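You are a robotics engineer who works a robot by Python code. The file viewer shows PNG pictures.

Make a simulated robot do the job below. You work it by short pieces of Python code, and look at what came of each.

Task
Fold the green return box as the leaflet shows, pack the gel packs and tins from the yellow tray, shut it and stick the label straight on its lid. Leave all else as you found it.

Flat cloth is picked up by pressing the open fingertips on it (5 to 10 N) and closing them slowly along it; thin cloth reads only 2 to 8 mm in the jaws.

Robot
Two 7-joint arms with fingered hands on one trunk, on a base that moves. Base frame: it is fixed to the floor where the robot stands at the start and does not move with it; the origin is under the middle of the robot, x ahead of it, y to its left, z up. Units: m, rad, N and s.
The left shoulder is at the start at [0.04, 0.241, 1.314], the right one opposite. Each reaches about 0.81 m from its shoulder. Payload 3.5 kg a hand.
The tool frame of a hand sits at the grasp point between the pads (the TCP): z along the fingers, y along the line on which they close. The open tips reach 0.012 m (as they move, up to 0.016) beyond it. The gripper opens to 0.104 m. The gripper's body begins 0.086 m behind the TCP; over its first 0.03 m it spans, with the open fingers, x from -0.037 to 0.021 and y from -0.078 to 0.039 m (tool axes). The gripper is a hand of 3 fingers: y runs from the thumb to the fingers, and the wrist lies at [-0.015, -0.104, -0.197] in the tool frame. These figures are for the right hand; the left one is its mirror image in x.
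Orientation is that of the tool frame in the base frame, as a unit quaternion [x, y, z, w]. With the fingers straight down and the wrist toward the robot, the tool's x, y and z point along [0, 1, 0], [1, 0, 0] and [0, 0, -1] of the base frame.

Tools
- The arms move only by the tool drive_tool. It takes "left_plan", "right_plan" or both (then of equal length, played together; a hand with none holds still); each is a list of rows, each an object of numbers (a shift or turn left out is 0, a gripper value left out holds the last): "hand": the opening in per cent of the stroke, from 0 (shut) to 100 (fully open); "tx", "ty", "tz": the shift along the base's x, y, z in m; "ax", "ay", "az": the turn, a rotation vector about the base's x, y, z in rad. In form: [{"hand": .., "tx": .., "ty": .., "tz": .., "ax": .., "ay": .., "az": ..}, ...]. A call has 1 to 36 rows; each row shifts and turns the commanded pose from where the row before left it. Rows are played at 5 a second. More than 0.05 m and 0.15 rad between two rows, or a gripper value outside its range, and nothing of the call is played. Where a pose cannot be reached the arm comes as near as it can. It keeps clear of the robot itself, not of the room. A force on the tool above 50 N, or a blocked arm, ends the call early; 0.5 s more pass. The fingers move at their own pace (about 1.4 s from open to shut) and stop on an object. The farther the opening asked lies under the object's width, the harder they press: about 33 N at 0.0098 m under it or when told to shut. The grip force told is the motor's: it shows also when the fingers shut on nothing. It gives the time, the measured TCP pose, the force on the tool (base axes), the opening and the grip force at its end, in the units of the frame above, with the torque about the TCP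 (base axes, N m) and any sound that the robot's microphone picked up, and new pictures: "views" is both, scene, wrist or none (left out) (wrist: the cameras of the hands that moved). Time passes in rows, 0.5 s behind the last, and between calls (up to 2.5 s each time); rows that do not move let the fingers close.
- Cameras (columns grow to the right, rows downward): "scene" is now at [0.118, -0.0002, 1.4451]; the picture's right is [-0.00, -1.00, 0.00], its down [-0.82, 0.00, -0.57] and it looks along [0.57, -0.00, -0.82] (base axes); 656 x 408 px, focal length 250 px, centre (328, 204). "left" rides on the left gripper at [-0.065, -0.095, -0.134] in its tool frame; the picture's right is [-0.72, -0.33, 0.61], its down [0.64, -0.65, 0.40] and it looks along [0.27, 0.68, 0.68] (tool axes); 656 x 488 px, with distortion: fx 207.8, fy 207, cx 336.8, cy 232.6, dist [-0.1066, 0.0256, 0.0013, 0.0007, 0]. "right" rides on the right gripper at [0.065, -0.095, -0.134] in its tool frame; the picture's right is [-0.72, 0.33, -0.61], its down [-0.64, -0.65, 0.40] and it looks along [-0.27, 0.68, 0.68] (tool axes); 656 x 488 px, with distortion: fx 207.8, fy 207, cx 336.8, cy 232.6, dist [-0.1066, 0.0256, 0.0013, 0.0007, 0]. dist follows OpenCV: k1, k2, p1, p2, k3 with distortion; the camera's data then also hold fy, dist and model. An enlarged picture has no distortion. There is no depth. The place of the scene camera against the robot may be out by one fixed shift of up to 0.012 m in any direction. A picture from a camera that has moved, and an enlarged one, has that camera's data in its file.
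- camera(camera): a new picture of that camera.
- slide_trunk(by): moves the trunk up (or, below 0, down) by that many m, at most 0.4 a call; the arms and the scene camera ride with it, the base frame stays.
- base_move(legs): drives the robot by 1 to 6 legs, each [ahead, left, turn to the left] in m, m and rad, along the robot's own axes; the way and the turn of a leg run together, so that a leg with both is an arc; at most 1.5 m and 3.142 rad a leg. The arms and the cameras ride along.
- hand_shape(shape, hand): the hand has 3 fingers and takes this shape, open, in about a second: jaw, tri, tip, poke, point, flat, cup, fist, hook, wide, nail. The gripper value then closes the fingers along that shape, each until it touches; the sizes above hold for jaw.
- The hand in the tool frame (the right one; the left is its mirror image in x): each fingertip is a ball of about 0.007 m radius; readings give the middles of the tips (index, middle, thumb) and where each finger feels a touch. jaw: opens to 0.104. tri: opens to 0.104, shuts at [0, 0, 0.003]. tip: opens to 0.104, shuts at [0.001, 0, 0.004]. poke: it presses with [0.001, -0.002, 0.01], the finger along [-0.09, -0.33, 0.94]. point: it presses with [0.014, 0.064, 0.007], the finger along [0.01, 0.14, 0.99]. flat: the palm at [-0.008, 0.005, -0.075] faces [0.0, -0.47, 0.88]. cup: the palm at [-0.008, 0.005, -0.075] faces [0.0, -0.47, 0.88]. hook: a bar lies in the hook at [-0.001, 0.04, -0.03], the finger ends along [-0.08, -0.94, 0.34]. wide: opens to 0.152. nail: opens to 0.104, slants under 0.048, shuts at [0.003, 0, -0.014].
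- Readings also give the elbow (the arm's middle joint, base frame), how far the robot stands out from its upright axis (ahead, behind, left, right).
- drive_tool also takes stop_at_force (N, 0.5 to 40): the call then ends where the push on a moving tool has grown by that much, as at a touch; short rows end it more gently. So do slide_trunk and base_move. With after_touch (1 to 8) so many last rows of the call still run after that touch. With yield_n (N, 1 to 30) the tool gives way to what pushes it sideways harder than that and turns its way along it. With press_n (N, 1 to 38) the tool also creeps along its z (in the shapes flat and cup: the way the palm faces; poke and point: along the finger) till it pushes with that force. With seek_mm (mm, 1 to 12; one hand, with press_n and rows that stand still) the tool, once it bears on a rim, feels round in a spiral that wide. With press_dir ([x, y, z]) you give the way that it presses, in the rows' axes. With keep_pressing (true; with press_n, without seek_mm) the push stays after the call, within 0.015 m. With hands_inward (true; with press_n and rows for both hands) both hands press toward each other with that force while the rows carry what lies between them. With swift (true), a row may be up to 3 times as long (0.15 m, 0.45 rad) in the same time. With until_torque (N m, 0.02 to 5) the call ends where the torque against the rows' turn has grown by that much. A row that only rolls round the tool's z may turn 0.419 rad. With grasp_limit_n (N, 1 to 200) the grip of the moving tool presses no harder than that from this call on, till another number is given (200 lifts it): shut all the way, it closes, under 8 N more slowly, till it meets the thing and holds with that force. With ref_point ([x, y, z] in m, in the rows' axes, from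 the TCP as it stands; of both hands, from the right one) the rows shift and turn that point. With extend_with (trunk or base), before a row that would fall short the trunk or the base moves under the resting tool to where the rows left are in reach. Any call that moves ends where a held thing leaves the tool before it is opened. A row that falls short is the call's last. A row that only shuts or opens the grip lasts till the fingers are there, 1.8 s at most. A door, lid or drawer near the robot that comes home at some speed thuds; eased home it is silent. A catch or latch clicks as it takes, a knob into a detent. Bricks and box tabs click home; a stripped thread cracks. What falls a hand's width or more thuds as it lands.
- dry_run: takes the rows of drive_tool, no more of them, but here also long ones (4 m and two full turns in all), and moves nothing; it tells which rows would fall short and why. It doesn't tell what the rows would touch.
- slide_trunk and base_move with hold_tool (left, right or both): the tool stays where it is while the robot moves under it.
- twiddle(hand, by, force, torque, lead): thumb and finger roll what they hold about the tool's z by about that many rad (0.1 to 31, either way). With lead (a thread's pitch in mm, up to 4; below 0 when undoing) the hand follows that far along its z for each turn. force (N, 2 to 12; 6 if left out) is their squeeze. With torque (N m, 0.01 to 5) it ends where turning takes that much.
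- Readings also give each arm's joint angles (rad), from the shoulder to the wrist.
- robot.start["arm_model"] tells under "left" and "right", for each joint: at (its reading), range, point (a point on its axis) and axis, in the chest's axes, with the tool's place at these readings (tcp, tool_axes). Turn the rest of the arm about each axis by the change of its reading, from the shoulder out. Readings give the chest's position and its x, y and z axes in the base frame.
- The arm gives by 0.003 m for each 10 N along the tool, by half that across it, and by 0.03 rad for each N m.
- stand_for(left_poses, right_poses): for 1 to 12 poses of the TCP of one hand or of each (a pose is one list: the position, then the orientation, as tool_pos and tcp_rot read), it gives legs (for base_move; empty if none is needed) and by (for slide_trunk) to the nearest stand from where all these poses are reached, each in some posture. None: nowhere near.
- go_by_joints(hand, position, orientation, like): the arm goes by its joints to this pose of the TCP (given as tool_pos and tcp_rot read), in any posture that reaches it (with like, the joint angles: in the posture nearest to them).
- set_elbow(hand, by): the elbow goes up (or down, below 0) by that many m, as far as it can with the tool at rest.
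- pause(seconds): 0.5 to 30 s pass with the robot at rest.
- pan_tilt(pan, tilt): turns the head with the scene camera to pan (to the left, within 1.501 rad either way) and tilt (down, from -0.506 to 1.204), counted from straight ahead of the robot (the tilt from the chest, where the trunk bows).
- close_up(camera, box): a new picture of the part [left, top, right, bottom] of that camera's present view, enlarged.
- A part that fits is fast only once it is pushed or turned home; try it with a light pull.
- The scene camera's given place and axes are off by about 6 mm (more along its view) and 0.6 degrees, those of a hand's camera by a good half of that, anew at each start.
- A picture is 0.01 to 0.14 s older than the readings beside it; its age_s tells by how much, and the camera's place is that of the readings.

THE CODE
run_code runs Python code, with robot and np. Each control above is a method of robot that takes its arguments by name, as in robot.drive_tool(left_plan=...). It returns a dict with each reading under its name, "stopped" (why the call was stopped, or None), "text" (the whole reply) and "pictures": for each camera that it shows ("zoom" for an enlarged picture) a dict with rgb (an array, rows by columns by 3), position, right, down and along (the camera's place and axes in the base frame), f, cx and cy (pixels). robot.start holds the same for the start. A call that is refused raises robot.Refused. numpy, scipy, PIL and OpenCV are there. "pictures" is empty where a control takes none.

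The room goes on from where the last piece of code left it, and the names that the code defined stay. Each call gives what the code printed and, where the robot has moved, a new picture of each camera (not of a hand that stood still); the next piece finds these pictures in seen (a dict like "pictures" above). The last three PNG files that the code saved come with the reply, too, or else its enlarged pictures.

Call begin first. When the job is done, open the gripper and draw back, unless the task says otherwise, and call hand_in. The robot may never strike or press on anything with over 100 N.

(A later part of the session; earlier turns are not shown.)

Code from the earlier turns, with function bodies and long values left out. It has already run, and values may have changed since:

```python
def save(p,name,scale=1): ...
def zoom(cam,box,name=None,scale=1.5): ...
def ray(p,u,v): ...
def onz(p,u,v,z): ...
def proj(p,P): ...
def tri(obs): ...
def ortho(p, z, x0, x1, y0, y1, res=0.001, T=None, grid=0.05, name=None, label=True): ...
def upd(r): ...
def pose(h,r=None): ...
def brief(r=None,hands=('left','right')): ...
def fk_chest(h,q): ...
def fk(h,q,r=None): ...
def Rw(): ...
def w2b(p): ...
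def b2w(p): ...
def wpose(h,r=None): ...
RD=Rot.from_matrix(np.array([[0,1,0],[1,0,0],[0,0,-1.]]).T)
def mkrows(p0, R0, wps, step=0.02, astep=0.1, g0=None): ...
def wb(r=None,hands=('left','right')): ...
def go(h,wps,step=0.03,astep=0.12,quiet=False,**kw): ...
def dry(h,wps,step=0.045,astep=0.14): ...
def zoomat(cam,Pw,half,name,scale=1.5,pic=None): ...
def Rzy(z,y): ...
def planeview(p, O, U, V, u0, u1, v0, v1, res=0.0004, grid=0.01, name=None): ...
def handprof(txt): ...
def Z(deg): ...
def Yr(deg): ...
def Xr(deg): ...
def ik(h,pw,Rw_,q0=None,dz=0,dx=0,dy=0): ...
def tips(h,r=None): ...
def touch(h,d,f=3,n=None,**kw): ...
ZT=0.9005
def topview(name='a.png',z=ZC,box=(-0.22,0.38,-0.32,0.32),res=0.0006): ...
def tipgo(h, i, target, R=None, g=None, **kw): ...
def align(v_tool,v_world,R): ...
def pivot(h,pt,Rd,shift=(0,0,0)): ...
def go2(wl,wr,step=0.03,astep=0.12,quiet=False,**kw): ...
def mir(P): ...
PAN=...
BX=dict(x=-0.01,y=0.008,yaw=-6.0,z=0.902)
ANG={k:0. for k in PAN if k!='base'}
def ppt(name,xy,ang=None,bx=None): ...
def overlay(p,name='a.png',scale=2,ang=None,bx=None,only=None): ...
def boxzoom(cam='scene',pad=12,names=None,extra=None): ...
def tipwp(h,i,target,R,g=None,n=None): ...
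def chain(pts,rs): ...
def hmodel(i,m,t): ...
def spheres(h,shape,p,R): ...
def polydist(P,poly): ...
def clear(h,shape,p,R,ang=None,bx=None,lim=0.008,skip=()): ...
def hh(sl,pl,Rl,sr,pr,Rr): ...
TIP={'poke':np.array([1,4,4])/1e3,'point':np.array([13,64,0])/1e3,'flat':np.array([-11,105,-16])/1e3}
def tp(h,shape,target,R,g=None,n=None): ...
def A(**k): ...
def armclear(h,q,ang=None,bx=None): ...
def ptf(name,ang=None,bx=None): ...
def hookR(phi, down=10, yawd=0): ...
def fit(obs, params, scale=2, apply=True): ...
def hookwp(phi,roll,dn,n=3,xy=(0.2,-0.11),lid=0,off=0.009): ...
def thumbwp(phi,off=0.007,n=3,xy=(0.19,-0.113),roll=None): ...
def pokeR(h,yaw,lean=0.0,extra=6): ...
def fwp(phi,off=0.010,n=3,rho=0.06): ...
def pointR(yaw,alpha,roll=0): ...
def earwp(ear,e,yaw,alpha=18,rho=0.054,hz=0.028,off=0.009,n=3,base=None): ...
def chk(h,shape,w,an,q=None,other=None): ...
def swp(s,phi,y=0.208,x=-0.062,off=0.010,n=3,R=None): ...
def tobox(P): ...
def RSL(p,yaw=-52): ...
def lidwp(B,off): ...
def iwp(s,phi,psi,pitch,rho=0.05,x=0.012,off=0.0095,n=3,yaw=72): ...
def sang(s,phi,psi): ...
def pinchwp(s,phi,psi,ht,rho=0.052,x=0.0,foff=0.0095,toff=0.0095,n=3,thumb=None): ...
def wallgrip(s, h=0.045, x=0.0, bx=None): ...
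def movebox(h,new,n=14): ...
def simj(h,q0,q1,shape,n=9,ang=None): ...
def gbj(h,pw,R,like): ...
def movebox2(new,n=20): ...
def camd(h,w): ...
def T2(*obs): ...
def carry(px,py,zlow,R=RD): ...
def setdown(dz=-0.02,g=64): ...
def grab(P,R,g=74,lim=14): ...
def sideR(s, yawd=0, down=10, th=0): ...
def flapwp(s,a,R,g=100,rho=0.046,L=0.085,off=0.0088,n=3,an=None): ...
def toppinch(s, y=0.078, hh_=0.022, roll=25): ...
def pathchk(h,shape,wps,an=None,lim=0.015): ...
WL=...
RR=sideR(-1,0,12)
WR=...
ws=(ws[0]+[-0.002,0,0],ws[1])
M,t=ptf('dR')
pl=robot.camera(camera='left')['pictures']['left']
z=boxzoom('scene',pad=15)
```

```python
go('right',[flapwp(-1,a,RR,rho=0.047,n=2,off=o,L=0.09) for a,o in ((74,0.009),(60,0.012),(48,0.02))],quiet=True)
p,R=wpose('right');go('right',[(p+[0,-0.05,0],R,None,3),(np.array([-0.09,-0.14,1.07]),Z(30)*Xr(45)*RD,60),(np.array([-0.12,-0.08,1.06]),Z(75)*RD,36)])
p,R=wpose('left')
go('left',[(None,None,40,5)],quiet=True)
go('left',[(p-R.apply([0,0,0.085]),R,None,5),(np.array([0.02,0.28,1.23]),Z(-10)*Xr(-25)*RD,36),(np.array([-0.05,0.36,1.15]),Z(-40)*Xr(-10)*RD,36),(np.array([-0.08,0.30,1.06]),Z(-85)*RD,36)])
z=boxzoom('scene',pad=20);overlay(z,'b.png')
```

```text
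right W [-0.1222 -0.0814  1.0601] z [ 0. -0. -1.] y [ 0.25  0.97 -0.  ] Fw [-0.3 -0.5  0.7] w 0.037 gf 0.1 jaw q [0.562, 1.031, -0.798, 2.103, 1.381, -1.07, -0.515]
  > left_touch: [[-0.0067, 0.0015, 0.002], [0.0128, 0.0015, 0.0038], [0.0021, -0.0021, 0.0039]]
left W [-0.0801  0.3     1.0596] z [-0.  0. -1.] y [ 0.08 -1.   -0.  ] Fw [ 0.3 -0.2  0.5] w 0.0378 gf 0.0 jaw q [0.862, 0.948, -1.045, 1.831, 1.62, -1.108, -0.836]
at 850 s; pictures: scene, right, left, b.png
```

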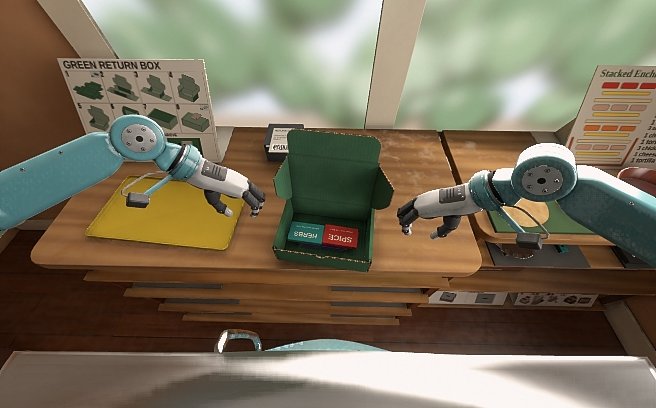

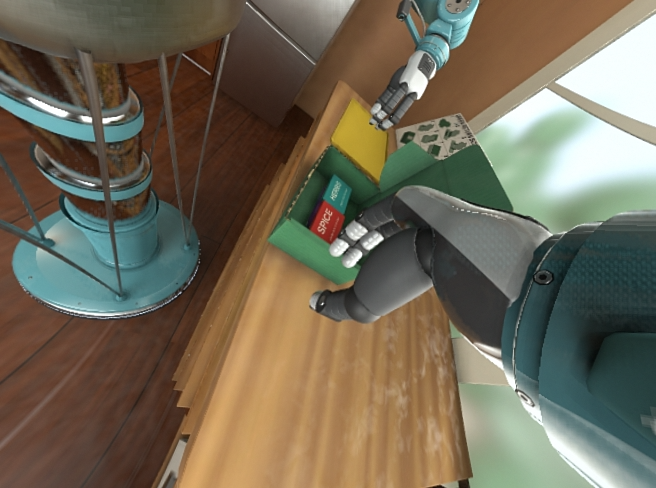

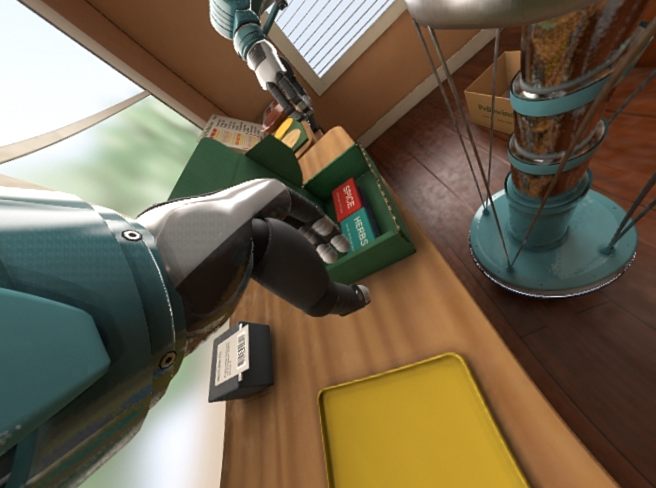

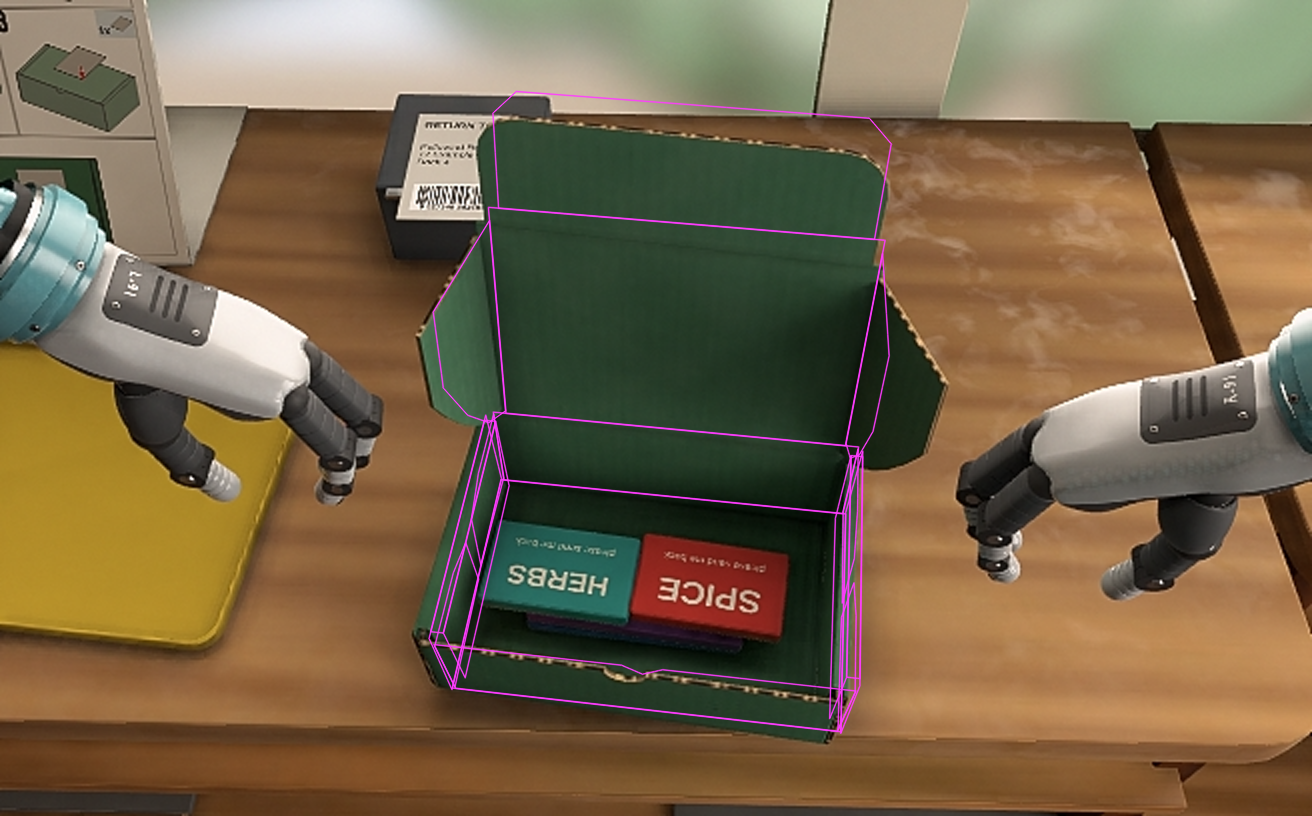

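```python
fit([(z,'base',(-0.074,-0.115),(828,742)),(z,'base',(-0.074,0.115),(440,687)),(z,'F',(-0.1455,0.113),(418,640)),(z,'F',(-0.1455,-0.113),(842,702)),(z,'dR',(0.258,-0.166),(946,385)),(z,'dR',(0.208,-0.166),(926,452)),(z,'lid',(0.287,-0.105),(880,266)),(z,'dL',(0.258,0.166),(419,335)),(z,'dL',(0.208,0.166),(431,402)),(z,'lid',(0.287,0.105),(475,222)),(z,'tuck',(0.351,-0.087),(864,153)),(z,'tuck',(0.351,0.087),(501,118))],['x','y','yaw','F','B','lid','dL','dR','tuck'])
overlay(z,'b.png')
for s,h in ((1,'left'),(-1,'right')):
    w=wallgrip(s,h=0.056,x=-0.032);print(camd(h,w),clear(h,('jaw',30),w[0],w[1],lim=0.02),'|',clear(h,('jaw',30),w[0]+[0,0,0.06],w[1],lim=0.02))
for P in (onz(z,481/2,607/2,0.938),onz(z,781/2,637/2,0.938)): print(tobox(b2w(P)).round(4))
```

```text
{'x': -0.0641, 'y': 0.1136, 'yaw': -7.963, 'F': 87.5162, 'B': 85.2645, 'lid': -2.856, 'dL': 72.3319, 'dR': 52.6175, 'tuck': -0.6151} res px [-1.  0. -1. -1.  2.  1. -2. -1. -1. -2. -1. -2.  1.  1. -1.  0.  0.  2.  2.  2.  2.  1. -1. -1.]
(0.406, 1.1) eFL/i3:14 eFL/m3:14 eFL/t2:18 eFL/t3:11 SL/i3:17 SL/m3:17 SL/t2:14 SL/t3:8 spL/i3:18 spL/m3:19 spL/t2:16 spL/t3:15 IL/i2:18 IL/i3:8 IL/m3:8 IL/t3:17 | 
(0.33, 1.1) eFR/i3:14 eFR/m3:14 eFR/t2:18 eFR/t3:11 SR/i3:16 SR/m3:16 SR/t2:15 SR/t3:9 spR/i2:19 spR/i3:17 spR/m3:18 spR/t2:17 spR/t3:16 IR/i2:17 IR/i3:7 IR/m3:7 IR/t3:18 | 
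[-0.036   0.0938  0.036 ]
[-0.029  -0.0815  0.036 ]
at 850 s; pictures: b.png
```

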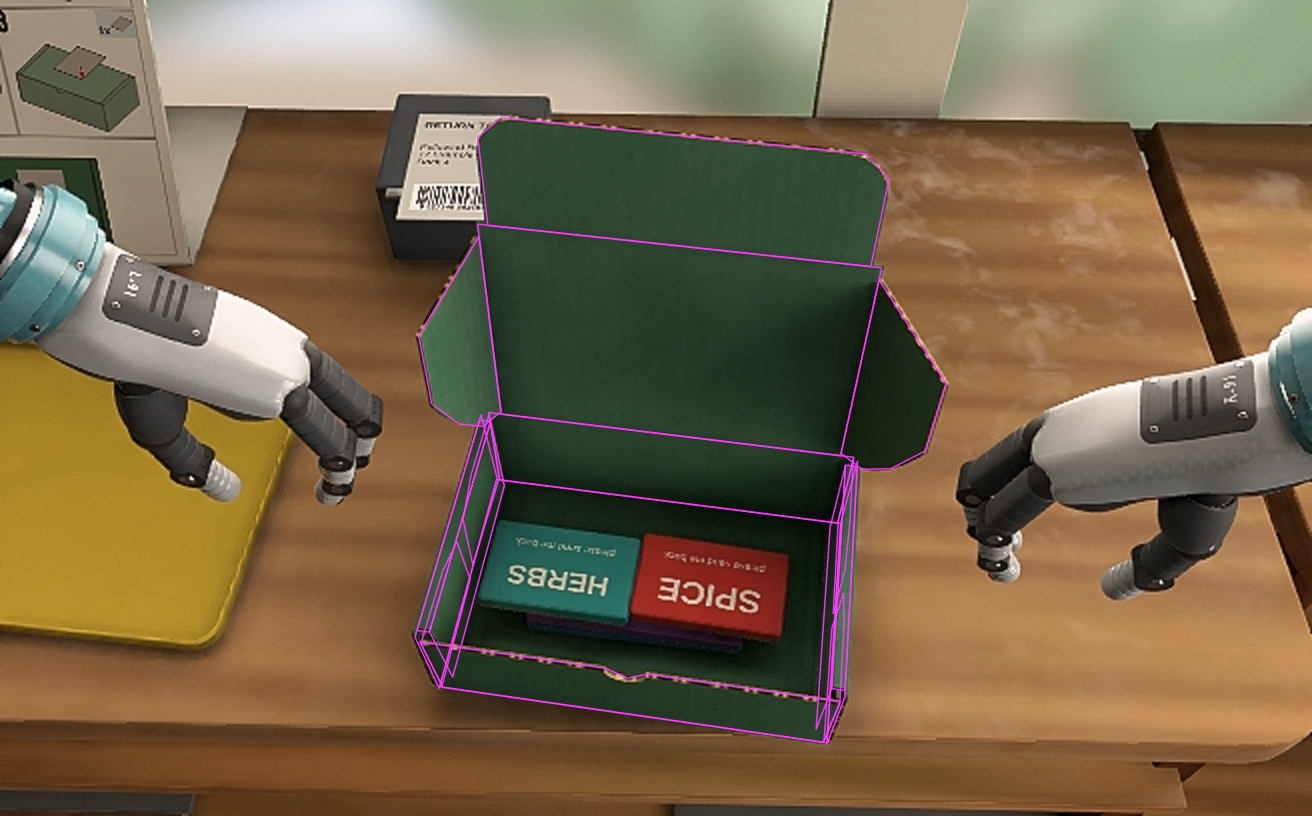

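```python
gl=wallgrip(1,h=0.056,x=-0.032);gr=wallgrip(-1,h=0.056,x=-0.032)
go2([(gl[0]+[0,0,0.07],gl[1],32),(gl[0]+[0,0,0.04],gl[1],None,2),(None,None,None,1),(gl[0],gl[1],None,4)],[(gr[0]+[0,0,0.07],gr[1],32),(gr[0]+[0,0,0.04],gr[1],None,2),(None,None,None,1),(gr[0],gr[1],None,4)],step=0.02,quiet=True)
go('left',[(None,None,5,8)],yield_n=3,quiet=True)
go('right',[(None,None,5,8)],yield_n=3,quiet=True)
wb()
movebox2((-0.02,0.10,0),n=16)
go2([(None,None,32,4)],[(None,None,32,4)],quiet=True)
pl,Rl=wpose('left');pr,Rr=wpose('right')
go2([(pl+[0,0,0.05],Rl,None),(pl+[-0.03,0.03,0.09],Rl,None),(np.array([-0.10,0.33,1.08]),Z(-60)*RD,None)],[(pr+[0,0,0.05],Rr,None),(pr+[-0.03,-0.03,0.09],Rr,None),(np.array([-0.10,-0.13,1.08]),Z(60)*RD,None)],step=0.025)
z=boxzoom('scene',pad=15);overlay(z,'b.png')
```

```text
left W [-0.0804  0.2285  0.9576] z [-0.01 -0.   -1.  ] y [-0.14 -0.99  0.  ] Fw [ 0.6  0.7 -0.2] w 0.0064 gf 5.9 jaw q [0.808, 0.642, -1.176, 1.524, 1.545, -1.072, -1.107]
right W [-0.1119  0.0068  0.9594] z [ 0.  0. -1.] y [0.14 0.99 0.  ] Fw [-0.8 -0.   1.1] w 0.0091 gf 13.6 jaw q [0.553, 0.679, -0.99, 1.806, 1.166, -1.009, -0.635]
  > left_mean force: [-0.01, 0.54, 0.16]
  > left_touch: [[-0.0061, 0.0025, 0.0037], [0.0117, 0.0029, 0.0044], [-0.0004, -0.0058, 0.0032]]
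  > right_mean force: [-0.17, -0.94, 0.46]
  > right_touch: [[0.0075, 0.0052, 0.0036], [-0.0111, 0.0051, 0.0028], [0.0012, -0.0047, 0.0025]]
left W [-0.0521  0.2108  0.9591] z [-0.  0. -1.] y [-0. -1. -0.] Fw [-1.4  0.7 -0.4] w 0.0074 gf 6.9 jaw q [0.824, 0.579, -1.164, 1.454, 1.485, -1.018, -0.984]
right W [-0.0539 -0.0112  0.9596] z [ 0.    0.01 -1.  ] y [0.   1.   0.01] Fw [-0.2 -0.7  0.7] w 0.0091 gf 12.6 jaw q [0.695, 0.586, -0.969, 1.491, 1.398, -1.114, -1.007]
  > left_mean force: [-0.73, 0.51, 0.07]
  > left_touch: [[-0.0061, 0.0032, 0.0034], [0.0111, 0.0024, 0.0032], [0.0001, -0.0065, 0.0023]]
  > right_mean force: [0.07, -0.28, 0.38]
  > right_touch: [[0.0071, 0.0039, 0.0037], [-0.0105, 0.0056, 0.003], [0.0008, -0.0044, 0.0021]]
left W [-0.1003  0.3276  1.0764] z [ 0. -0. -1.] y [ 0.51 -0.86  0.  ] Fw [-0.4 -0.6  0.1] w 0.0333 gf 0.0 jaw q [0.757, 1.176, -1.005, 2.112, 1.353, -0.894, -0.253]
right W [-0.0976 -0.1275  1.077 ] z [ 0. -0. -1.] y [0.49 0.87 0.  ] Fw [0.2 0.1 0.1] w 0.0339 gf 0.0 jaw q [0.515, 1.161, -0.712, 2.108, 1.365, -0.983, -0.335]
at 866 s; pictures: scene, right, left, b.png
```

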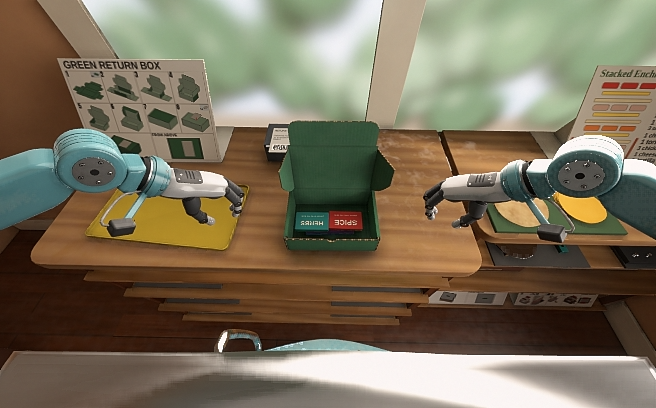

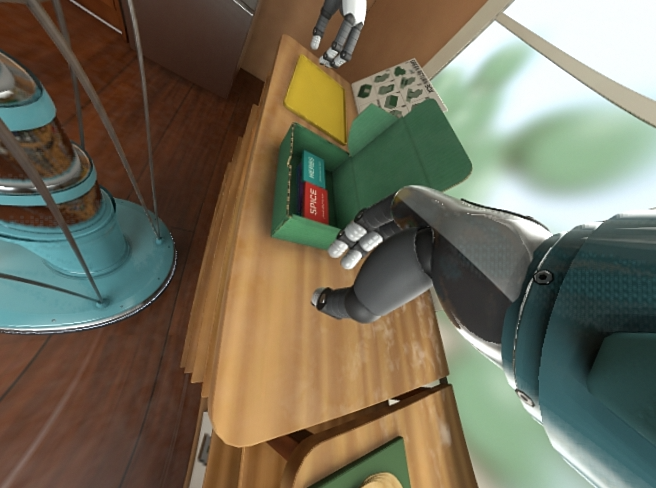

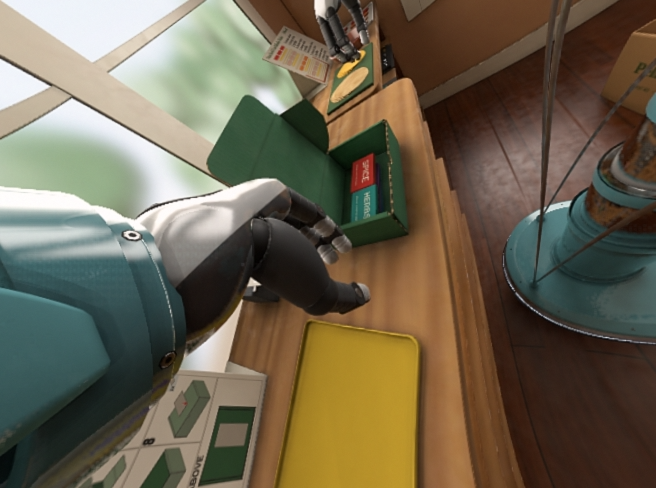

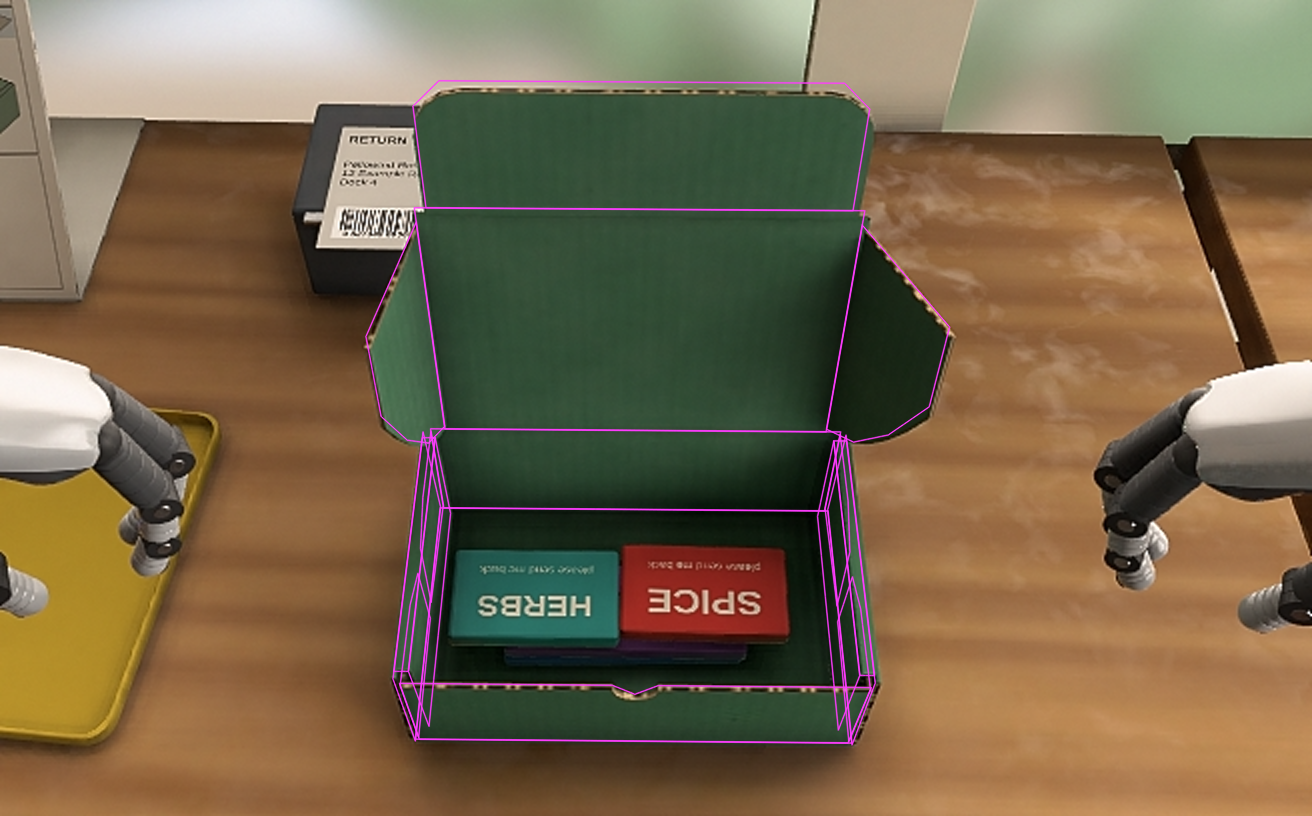

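```python
ANG.update(tuck=2,lid=-2.3,dL=73);BX.update(x=-0.021,y=0.0995)
def mindist(h,shape,p,R,an,ign=()):
    C,r_,N=spheres(h,shape,p,R);best=(9,None)
    for k in PAN:
        M,t=ptf(k,an);d=polydist((C-t)@M,PAN[k][3])-r_
        for kk,nn in ign:
            if kk==k: d=np.where(np.isin(N,nn),9,d)
        if d.min()<best[0]: best=(round(float(d.min()),4),k+'/'+N[d.argmin()])
    d=(C[:,2]-ZT-r_)[C[:,0]>-0.17]
    if len(d) and d.min()<best[0]: best=(round(float(d.min()),4),'table')
    return best
def tuckwp(a,R,d=0.048,y=-0.012,off=0.0085,n=3):
    return tp('right','point',ppt('tuck',[0.287+d,y,-off],A(tuck=a)),R,None,n)
RT=Z(15)*Xr(20)*Yr(5)*RD
q=None
for a in (0,30,60,85,104):
    w=tuckwp(a,RT);print(a,end=' ');q=chk('right','point',w,A(tuck=a),q)
res=[]
for shape,tip in (('point',TIP['point']*[-1,1,1]),('flat',TIP['flat']*[-1,1,1]),(('jaw',0),np.array([0,0,0.0035])),('poke',TIP['poke']*[-1,1,1])):
  for yaw in (0,-15,-30):
    for pit in (-30,-15,0,15,30):
      for roll in (0,30,60,90):
        d0={'flat':[0,0.63,0.77]}.get(shape if isinstance(shape,str) else '', [0,0,1])
        R0=align(d0,[1,0,0],Rzy([1,0,0],[0,0,1]))
        R=Z(yaw)*Yr(pit)*Xr(roll)*R0
        p=ppt('lid',[0.143+0.112,0.012,0.0085])-R.apply(tip)
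        m=min(mindist('left',shape,p,R,A(tuck=a),ign=(('lid',['i3','m3','t3']),)) for a in (60,104))
        if m[0]<0.004: continue
        q,e,ea=ik('left',p,R)
        if e>0.001 or ea>0.01: continue
        hd=min(int(hh(shape,p,R,'point',*tuckwp(a,RT)[:2]).split(':')[1]) for a in (60,104))
        res.append((min(m[0]*1000,hd),shape,yaw,pit,roll,m,hd,q.round(2),camd('left',(p,R)),armclear('left',q)))
res.sort(key=lambda r:-r[0])
for r_ in res[:40]: print(*r_)
```

```text
0 [0.033 0.057 1.161] [ 0.96  0.42 -0.81  1.71  0.9  -1.4   0.76] ikerr 0.0 0.0 | tuck/i2:2 tuck/i3:0 tuck/m1:3 tuck/m2:3  | 
30 [0.008 0.057 1.162] [ 0.93  0.45 -0.8   1.83  0.88 -1.44  0.82] ikerr 0.0 0.0 | tuck/i3:0 tuck/m1:3 tuck/m2:4  | 
60 [-0.015  0.057  1.15 ] [ 0.87  0.48 -0.81  1.93  0.85 -1.44  0.87] ikerr 0.0 0.0 | tuck/i3:0  | 
85 [-0.027  0.057  1.133] [ 0.82  0.5  -0.83  1.97  0.82 -1.42  0.88] ikerr 0.0 0.0 | tuck/i3:-1  | 
104 [-0.03   0.057  1.117] [ 0.79  0.51 -0.84  1.97  0.79 -1.38  0.88] ikerr 0.0 0.0 | tuck/i3:-1  | 
17.1 flat 0 -15 90 (0.0171, 'lid/i2') 33 [ 0.85  0.22 -1.94  1.39 -0.98 -1.7   0.54] (0.338, 0.95) 
16.5 flat -30 0 0 (0.0165, 'tuck/m1') 28 [ 0.68  0.52 -1.55  1.54 -1.27 -0.74  2.16] (0.294, 1.0) 
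16.400000000000002 flat -30 0 30 (0.0164, 'tuck/m1') 36 [ 0.71  0.57 -1.56  1.55 -1.25 -0.74  1.67] (0.33, 0.97) 
16.2 flat -30 0 60 (0.0162, 'tuck/m1') 36 [ 0.72  0.62 -1.51  1.61 -1.23 -0.71  1.12] (0.375, 0.97) 
15.9 flat -15 0 0 (0.0159, 'tuck/m1') 25 [ 0.58  0.37 -1.49  1.53 -1.1  -1.02  1.9 ] (0.286, 1.0) 
15.8 flat -15 0 30 (0.0158, 'tuck/m1') 32 [ 0.61  0.44 -1.5   1.58 -1.07 -1.03  1.39] (0.301, 0.97) 
15.7 flat 0 0 0 (0.0157, 'tuck/m1') 25 [ 0.63  0.16 -1.6   1.39 -0.95 -1.38  1.86] (0.306, 1.0) 
15.6 flat 0 0 30 (0.0156, 'tuck/m1') 27 [ 0.66  0.24 -1.61  1.49 -0.93 -1.41  1.33] (0.299, 0.97) 
15.6 flat -15 0 60 (0.0156, 'tuck/m1') 32 [ 0.64  0.5  -1.49  1.67 -1.04 -1.05  0.83] (0.328, 0.97) 
15.4 flat 0 0 60 (0.0154, 'tuck/m1') 27 [ 0.7   0.31 -1.63  1.6  -0.9  -1.46  0.78] (0.3, 0.97) 
15.100000000000001 flat 0 0 90 (0.0151, 'tuck/m1') 27 [ 0.78  0.34 -1.68  1.7  -0.85 -1.53  0.23] (0.311, 1.0) 
15.0 flat -15 0 90 (0.015, 'tuck/m1') 32 [ 0.69  0.54 -1.51  1.76 -0.98 -1.09  0.27] (0.358, 1.0) 
15.0 flat -30 0 90 (0.015, 'tuck/m1') 36 [ 0.71  0.66 -1.43  1.7  -1.17 -0.68  0.51] (0.417, 1.0) 
12.1 flat -30 -15 90 (0.0121, 'lid/i2') 39 [ 0.99  0.47 -2.03  1.38 -1.33 -1.24  1.01] (0.432, 0.95) 
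12.0 point 0 -30 90 (0.012, 'tuck/m1') 38 [ 1.12  0.33 -2.28  1.25 -1.41 -1.41  0.91] (0.466, 0.96) 
10.8 ('jaw', 0) -30 -15 90 (0.0108, 'dL/wrist') 17 [ 0.79  0.44 -1.39  1.12  0.34  0.79 -1.18] (0.498, 0.98) 
9.799999999999999 poke -15 -15 90 (0.0098, 'SL/cam') 18 [ 0.55  0.41 -1.11  1.33  0.44  0.5  -1.5 ] (0.458, 0.98) 
9.1 poke -30 -15 90 (0.0091, 'dL/palm') 22 [ 0.79  0.44 -1.39  1.12  0.34  0.79 -1.17] (0.501, 0.98) 
7.9 flat -15 -15 90 (0.0079, 'SL/cam') 36 [ 0.86  0.4  -1.9   1.45 -1.17 -1.4   0.69] (0.38, 0.95) 
5.7 ('jaw', 0) -15 -15 90 (0.0057, 'SL/cam') 15 [ 0.55  0.4  -1.11  1.32  0.44  0.5  -1.51] (0.457, 0.98) 
4.2 ('jaw', 0) -15 0 90 (0.0042, 'tuck/m1') 8 [ 0.56  0.47 -1.07  1.54  0.42  0.13 -1.3 ] (0.438, 1.01) 
4.0 ('jaw', 0) 0 0 90 (0.004, 'tuck/m1') 10 [ 0.24  0.18 -0.68  1.61  0.03 -0.1  -1.32] (0.397, 1.01) 
4.0 ('jaw', 0) -30 0 90 (0.004, 'tuck/m1') 11 [ 0.91  0.55 -1.49  1.37  0.37  0.47 -0.96] (0.483, 1.01) 
4.0 poke -15 0 90 (0.004, 'tuck/m1') 8 [ 0.57  0.49 -1.07  1.55  0.42  0.13 -1.29] (0.44, 1.02)
at 866 s; pictures: none, as the robot has not moved
```

```python
RSup=Z(-30)*Yr(2)*Xr(10)*align([0,0.63,0.77],[1,0,0],Rzy([1,0,0],[0,0,1]))
def supwp(off,L=0.114,y=0.008,n=3): return tp('left','flat',ppt('lid',[0.143+L,y,off]),RSup,None,n)
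upd(robot.hand_shape(shape='flat',hand='left'));upd(robot.hand_shape(shape='point',hand='right'))
dS=Z(-30).apply([1,0,0])
w=supwp(0.02)
WL=[(np.array([-0.14,0.30,1.05]),Z(-45)*Yr(-25)*RD,None),(w[0]-dS*0.10,RSup,None),(w[0],RSup,None)]
pathchk('left','flat',WL);dry('left',WL)
w=tuckwp(2,RT,off=0.022)
WR=[(np.array([-0.03,-0.15,1.17]),Z(35)*Xr(10)*RD,None),(w[0]+[0,-0.10,0.05],RT,None),(w[0]+[0,-0.015,0.04],RT,None),w]
pathchk('right','point',WR);dry('right',WR);
```

```text
1 [-0.14  0.3   1.05] [-0.13  1.24 -0.54  2.29  0.53 -0.25  0.34] 0.0 (0.306, 1.14)  
1 [-0.081  0.191  0.996] [-0.27  0.35 -0.45  1.9  -0.03  0.02  0.02] 0.0 (0.227, 1.0)  
1 [0.006 0.141 0.996] [ 0.03  0.19 -0.53  1.63 -0.02 -0.04  0.02] 0.0 (0.29, 1.0) lid/m3:14 
every row is in reach
left fingertips at the last pose, as now bent (base frame): [[0.512, 0.031, 1.083], [0.525, 0.05, 1.091], [0.466, 0.01, 1.063]]
1 [-0.03 -0.15  1.17] [ 0.77  1.09 -0.62  1.95  1.42 -1.2   0.1 ] 0.0 (0.428, 1.32)  
1 [ 0.045 -0.043  1.21 ] [ 1.07  0.67 -0.76  1.71  1.17 -1.4   0.62] 0.0 (0.446, 1.37)  
1 [0.045 0.042 1.2  ] [ 1.11  0.48 -0.86  1.68  1.03 -1.4   0.77] 0.0 (0.424, 1.36)  
0.5 [0.045 0.05  1.18 ] [ 1.07  0.47 -0.88  1.67  0.99 -1.36  0.77] 0.0 (0.422, 1.34) tuck/i3:12 
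0.75 [0.045 0.054 1.17 ] [ 1.06  0.46 -0.89  1.66  0.97 -1.34  0.77] 0.0 (0.422, 1.33) tuck/i3:12 tuck/m1:8 tuck/m2:9 tuck/t3:14 
1 [0.045 0.057 1.16 ] [ 1.04  0.45 -0.9   1.65  0.96 -1.33  0.77] 0.0 (0.421, 1.32) tuck/i3:13 tuck/m1:-1 tuck/m2:-1 tuck/t3:5 
every row is in reach
right fingertips at the last pose, as now bent (base frame): [[0.581, 0.048, 1.161], [0.554, -0.026, 1.207], [0.563, 0.025, 1.189]]
at 869 s; pictures: scene, right, left
```

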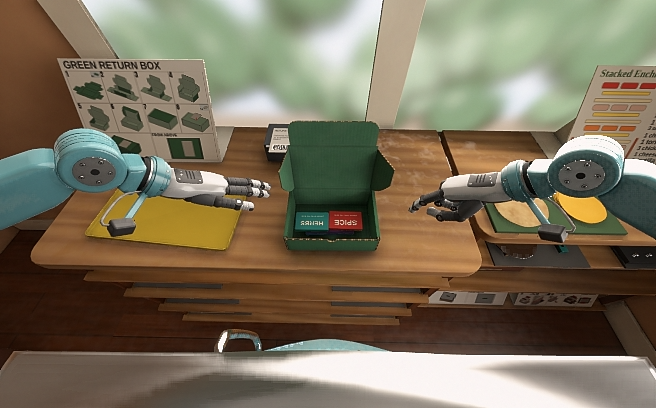

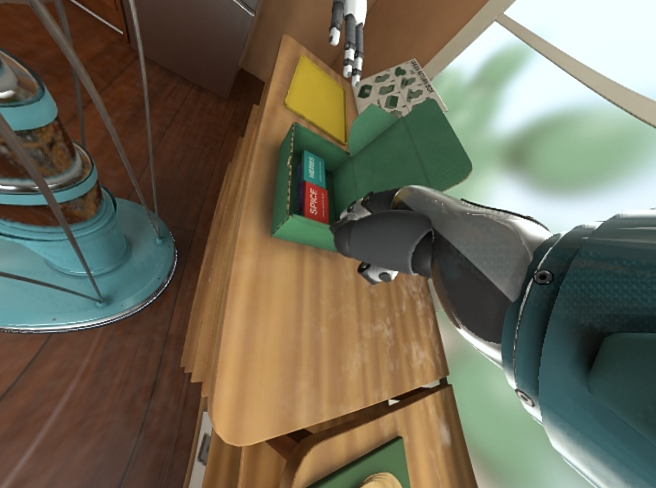

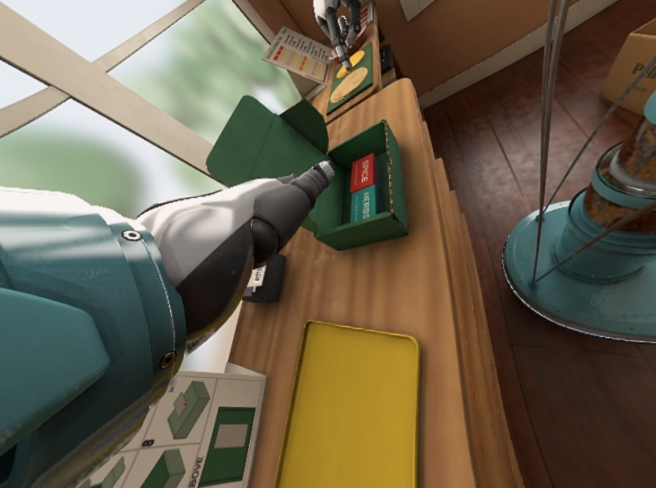

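```python
RT=Z(10)*Xr(10)*Yr(14)*RD
q=None
for a,o in ((2,0.022),(2,0.0085),(30,0.0085),(60,0.0085),(85,0.0085),(104,0.0085)):
    w=tuckwp(a,RT,d=0.05,off=o);print(a,hh('flat',*supwp(0.0085)[:2],'point',w[0],w[1]),end=' ');q=chk('right','point',w,A(tuck=a),q)
w=tuckwp(2,RT,off=0.022,d=0.05)
WR=[(np.array([-0.03,-0.15,1.17]),Z(35)*Xr(10)*RD,None),(w[0]+[0,-0.10,0.045],RT,None),(w[0]+[0,-0.008,0.04],RT,None),w]
pathchk('right','point',WR);dry('right',WR);
```

```text
2 m3-i3:74 [0.044 0.061 1.175] [ 1.16  0.29 -0.92  1.51  0.9  -1.61  0.79] ikerr 0.0 0.0 |   | 
2 m3-i3:70 [0.031 0.061 1.176] [ 1.14  0.31 -0.91  1.58  0.9  -1.63  0.83] ikerr 0.0 0.0 | tuck/i2:5 tuck/i3:0  | 
30 m3-i3:66 [0.006 0.061 1.176] [ 1.11  0.34 -0.91  1.7   0.9  -1.68  0.9 ] ikerr 0.0 0.0 | tuck/i3:0  | 
60 m3-i3:57 [-0.017  0.061  1.164] [ 1.06  0.37 -0.92  1.81  0.88 -1.69  0.95] ikerr 0.0 0.0 | tuck/i3:0  | 
85 i2-i3:43 [-0.029  0.061  1.145] [ 1.01  0.39 -0.94  1.85  0.85 -1.67  0.98] ikerr 0.0 0.0 | tuck/i3:-1  | 
104 i2-i3:28 [-0.033  0.061  1.129] [ 0.98  0.4  -0.96  1.86  0.83 -1.64  0.98] ikerr 0.0 0.0 | tuck/i3:0  | 
1 [-0.03 -0.15  1.17] [ 0.77  1.09 -0.62  1.95  1.42 -1.2   0.1 ] 0.0 (0.428, 1.32)  
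1 [ 0.044 -0.039  1.22 ] [ 1.23  0.55 -0.86  1.6   1.11 -1.64  0.69] 0.0 (0.451, 1.39)  
1 [0.044 0.053 1.215] [ 1.27  0.33 -0.95  1.51  1.01 -1.64  0.82] 0.0 (0.437, 1.39)  
0.5 [0.044 0.057 1.195] [ 1.24  0.32 -0.97  1.51  0.98 -1.6   0.82] 0.0 (0.437, 1.37) tuck/i3:12 
0.75 [0.044 0.059 1.185] [ 1.22  0.32 -0.98  1.51  0.97 -1.58  0.82] 0.0 (0.436, 1.36) tuck/i3:12 
1 [0.044 0.061 1.175] [ 1.2   0.32 -0.99  1.51  0.96 -1.56  0.82] 0.0 (0.436, 1.35) tuck/i3:13 tuck/m1:9 tuck/m2:10 tuck/t3:10 
every row is in reach
right fingertips at the last pose, as now bent (base frame): [[0.582, 0.049, 1.163], [0.553, -0.012, 1.225], [0.563, 0.033, 1.196]]
at 869 s; pictures: scene
```

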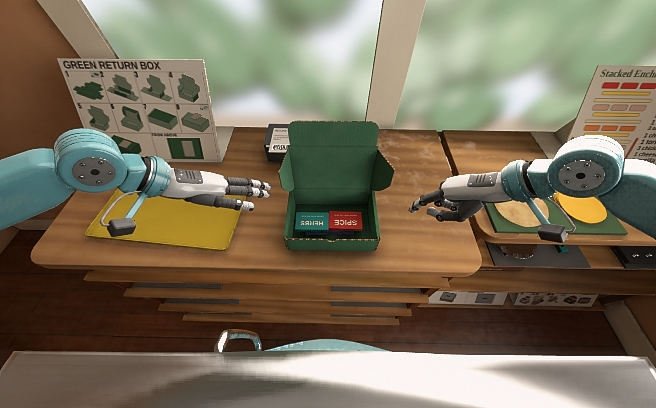

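```python
go('left',WL+[(None,None,None,2)],step=0.025)
go('right',WR+[(None,None,None,2)])
M,t=ptf('lid');print(((tips('left')-t)@M).round(4))
M,t=ptf('tuck');print(((tips('right')-t)@M).round(4))
pr=robot.camera(camera='right')['pictures']['right'];overlay(pr,'a.png')
pl=robot.camera(camera='left')['pictures']['left'];overlay(pl,'b.png')
```

```text
left W [0.0071 0.145  1.0001] z [ 0.7  -0.28 -0.65] y [ 0.5  -0.45  0.74] Fw [ 0.5  0.1 -1. ] w 0.0959 gf 0.0 flat q [0.042, 0.22, -0.55, 1.641, -0.255, -0.049, 0.274]
  > left_mean force: [0.14, -0.29, -0.09]
  > right_mean force: [0.05, -0.09, 0.02]
right W [0.0436 0.0596 1.1743] z [-0.27  0.12 -0.96] y [ 0.95  0.21 -0.24] Fw [-0.7  0.3 -0.2] w 0.0961 gf 0.0 point q [1.192, 0.325, -0.981, 1.517, 0.948, -1.571, 0.822]
  > left_mean force: [-0.33, -0.12, -0.34]
  > right_mean force: [0.54, 0.05, -0.11]
[[ 0.2533  0.0003  0.0389]
 [ 0.2633  0.0126  0.0203]
 [ 0.2275 -0.0017  0.0885]]
[[ 0.3366 -0.0131 -0.0195]
 [ 0.3993 -0.0583  0.0324]
 [ 0.369  -0.0191  0.0062]]
at 876 s; pictures: scene, right, left, a.png, b.png
```

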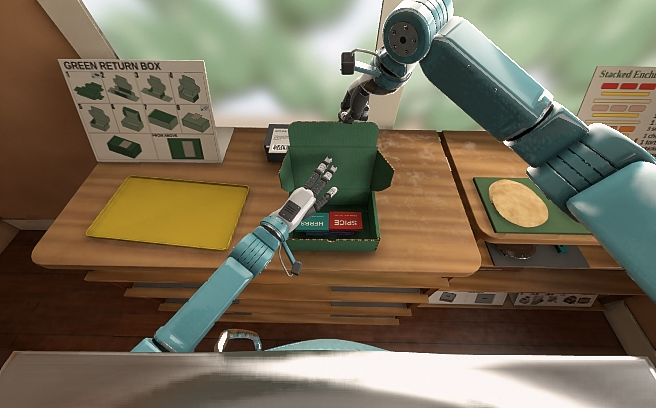

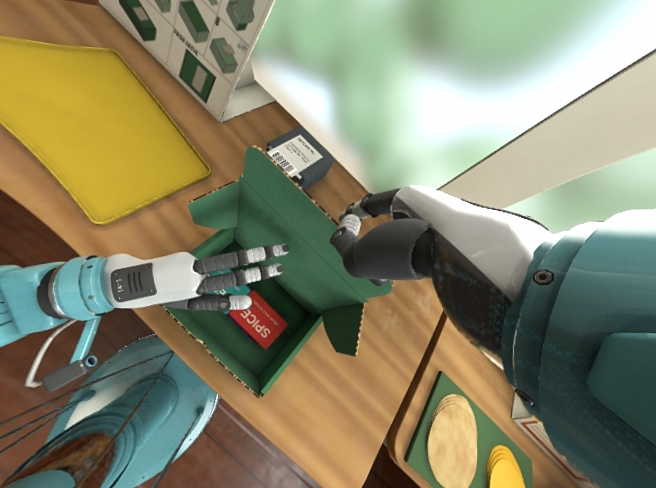

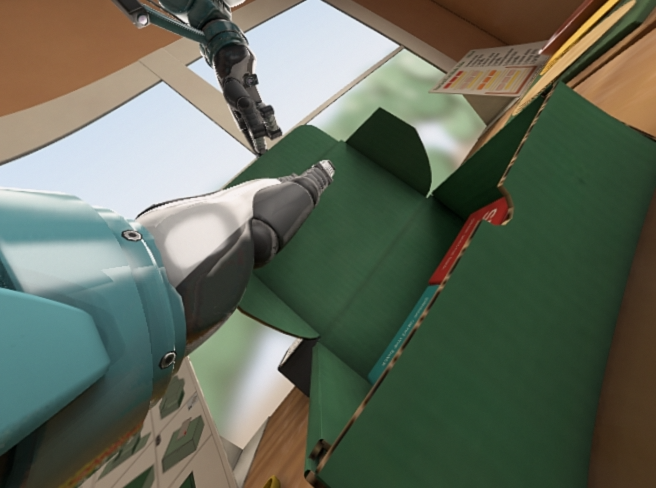

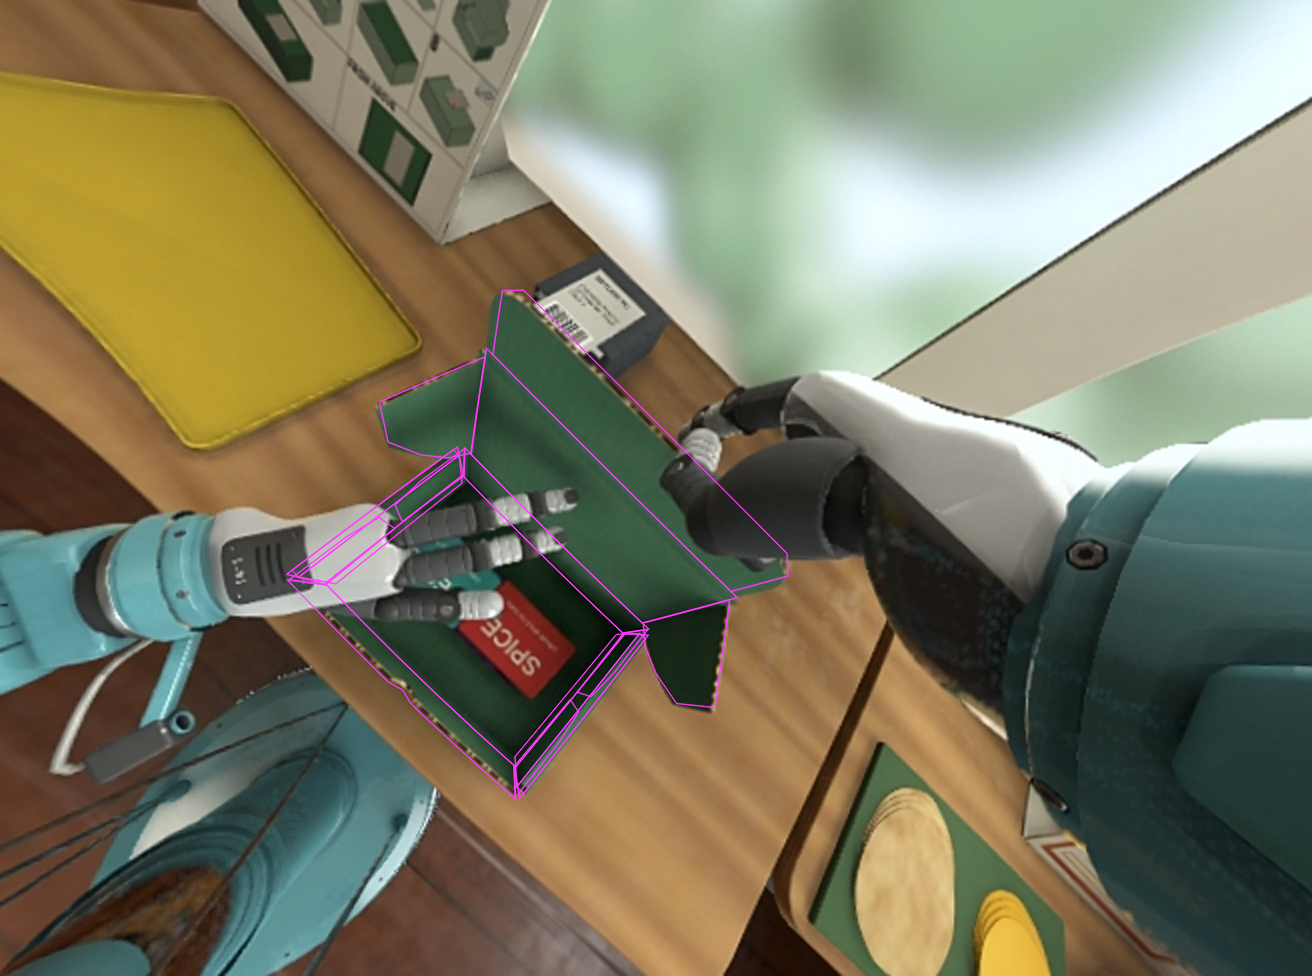

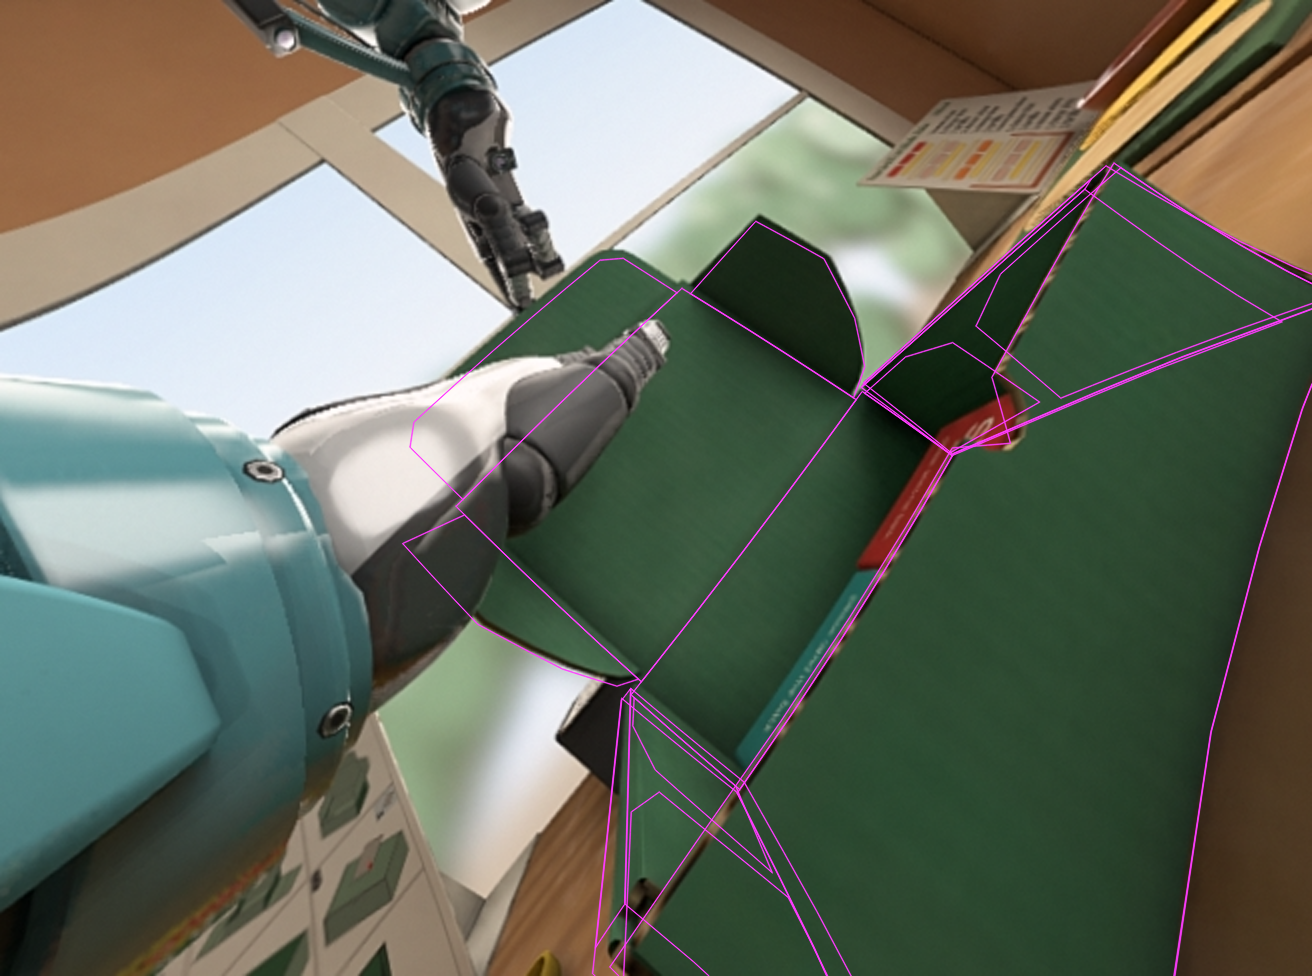

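```python
go('left',[tipwp('left',1,ppt('lid',[0.143+0.116,0.002,0.013]),RSup,None,3),(None,None,None,2)],quiet=True)
M,t=ptf('lid');print(((tips('left')-t)@M).round(4))
ANG['lid']=0
go('right',[tuckwp(a,RT,d=0.05,y=-0.004,n=3) for a in (0,14,28,42,56)]+[(None,None,None,3)])
ANG['tuck']=50
pr=robot.camera(camera='right')['pictures']['right'];overlay(pr,'a.png')
z=boxzoom('scene',pad=15);overlay(z,'b.png')
```

```text
[[ 0.2485 -0.0097  0.0314]
 [ 0.2583  0.0028  0.0129]
 [ 0.2228 -0.0123  0.081 ]]
right W [-0.0185  0.0698  1.166 ] z [-0.26  0.13 -0.96] y [ 0.95  0.21 -0.23] Fw [ 5.1 -0.1  3.1] w 0.0961 gf 0.0 point q [1.121, 0.391, -1.007, 1.813, 0.927, -1.639, 1.023]
  > left_mean force: [-4.56, -1.64, -2.22]
  > left_touch: [-, [0.0151, 0.1137, -0.0184], -]
  > right_mean force: [3.78, 1.89, 1.67]
  > right_touch: [[0.0143, 0.0579, 0.0034], -, -]
at 882 s; pictures: scene, right, left, a.png, b.png
```

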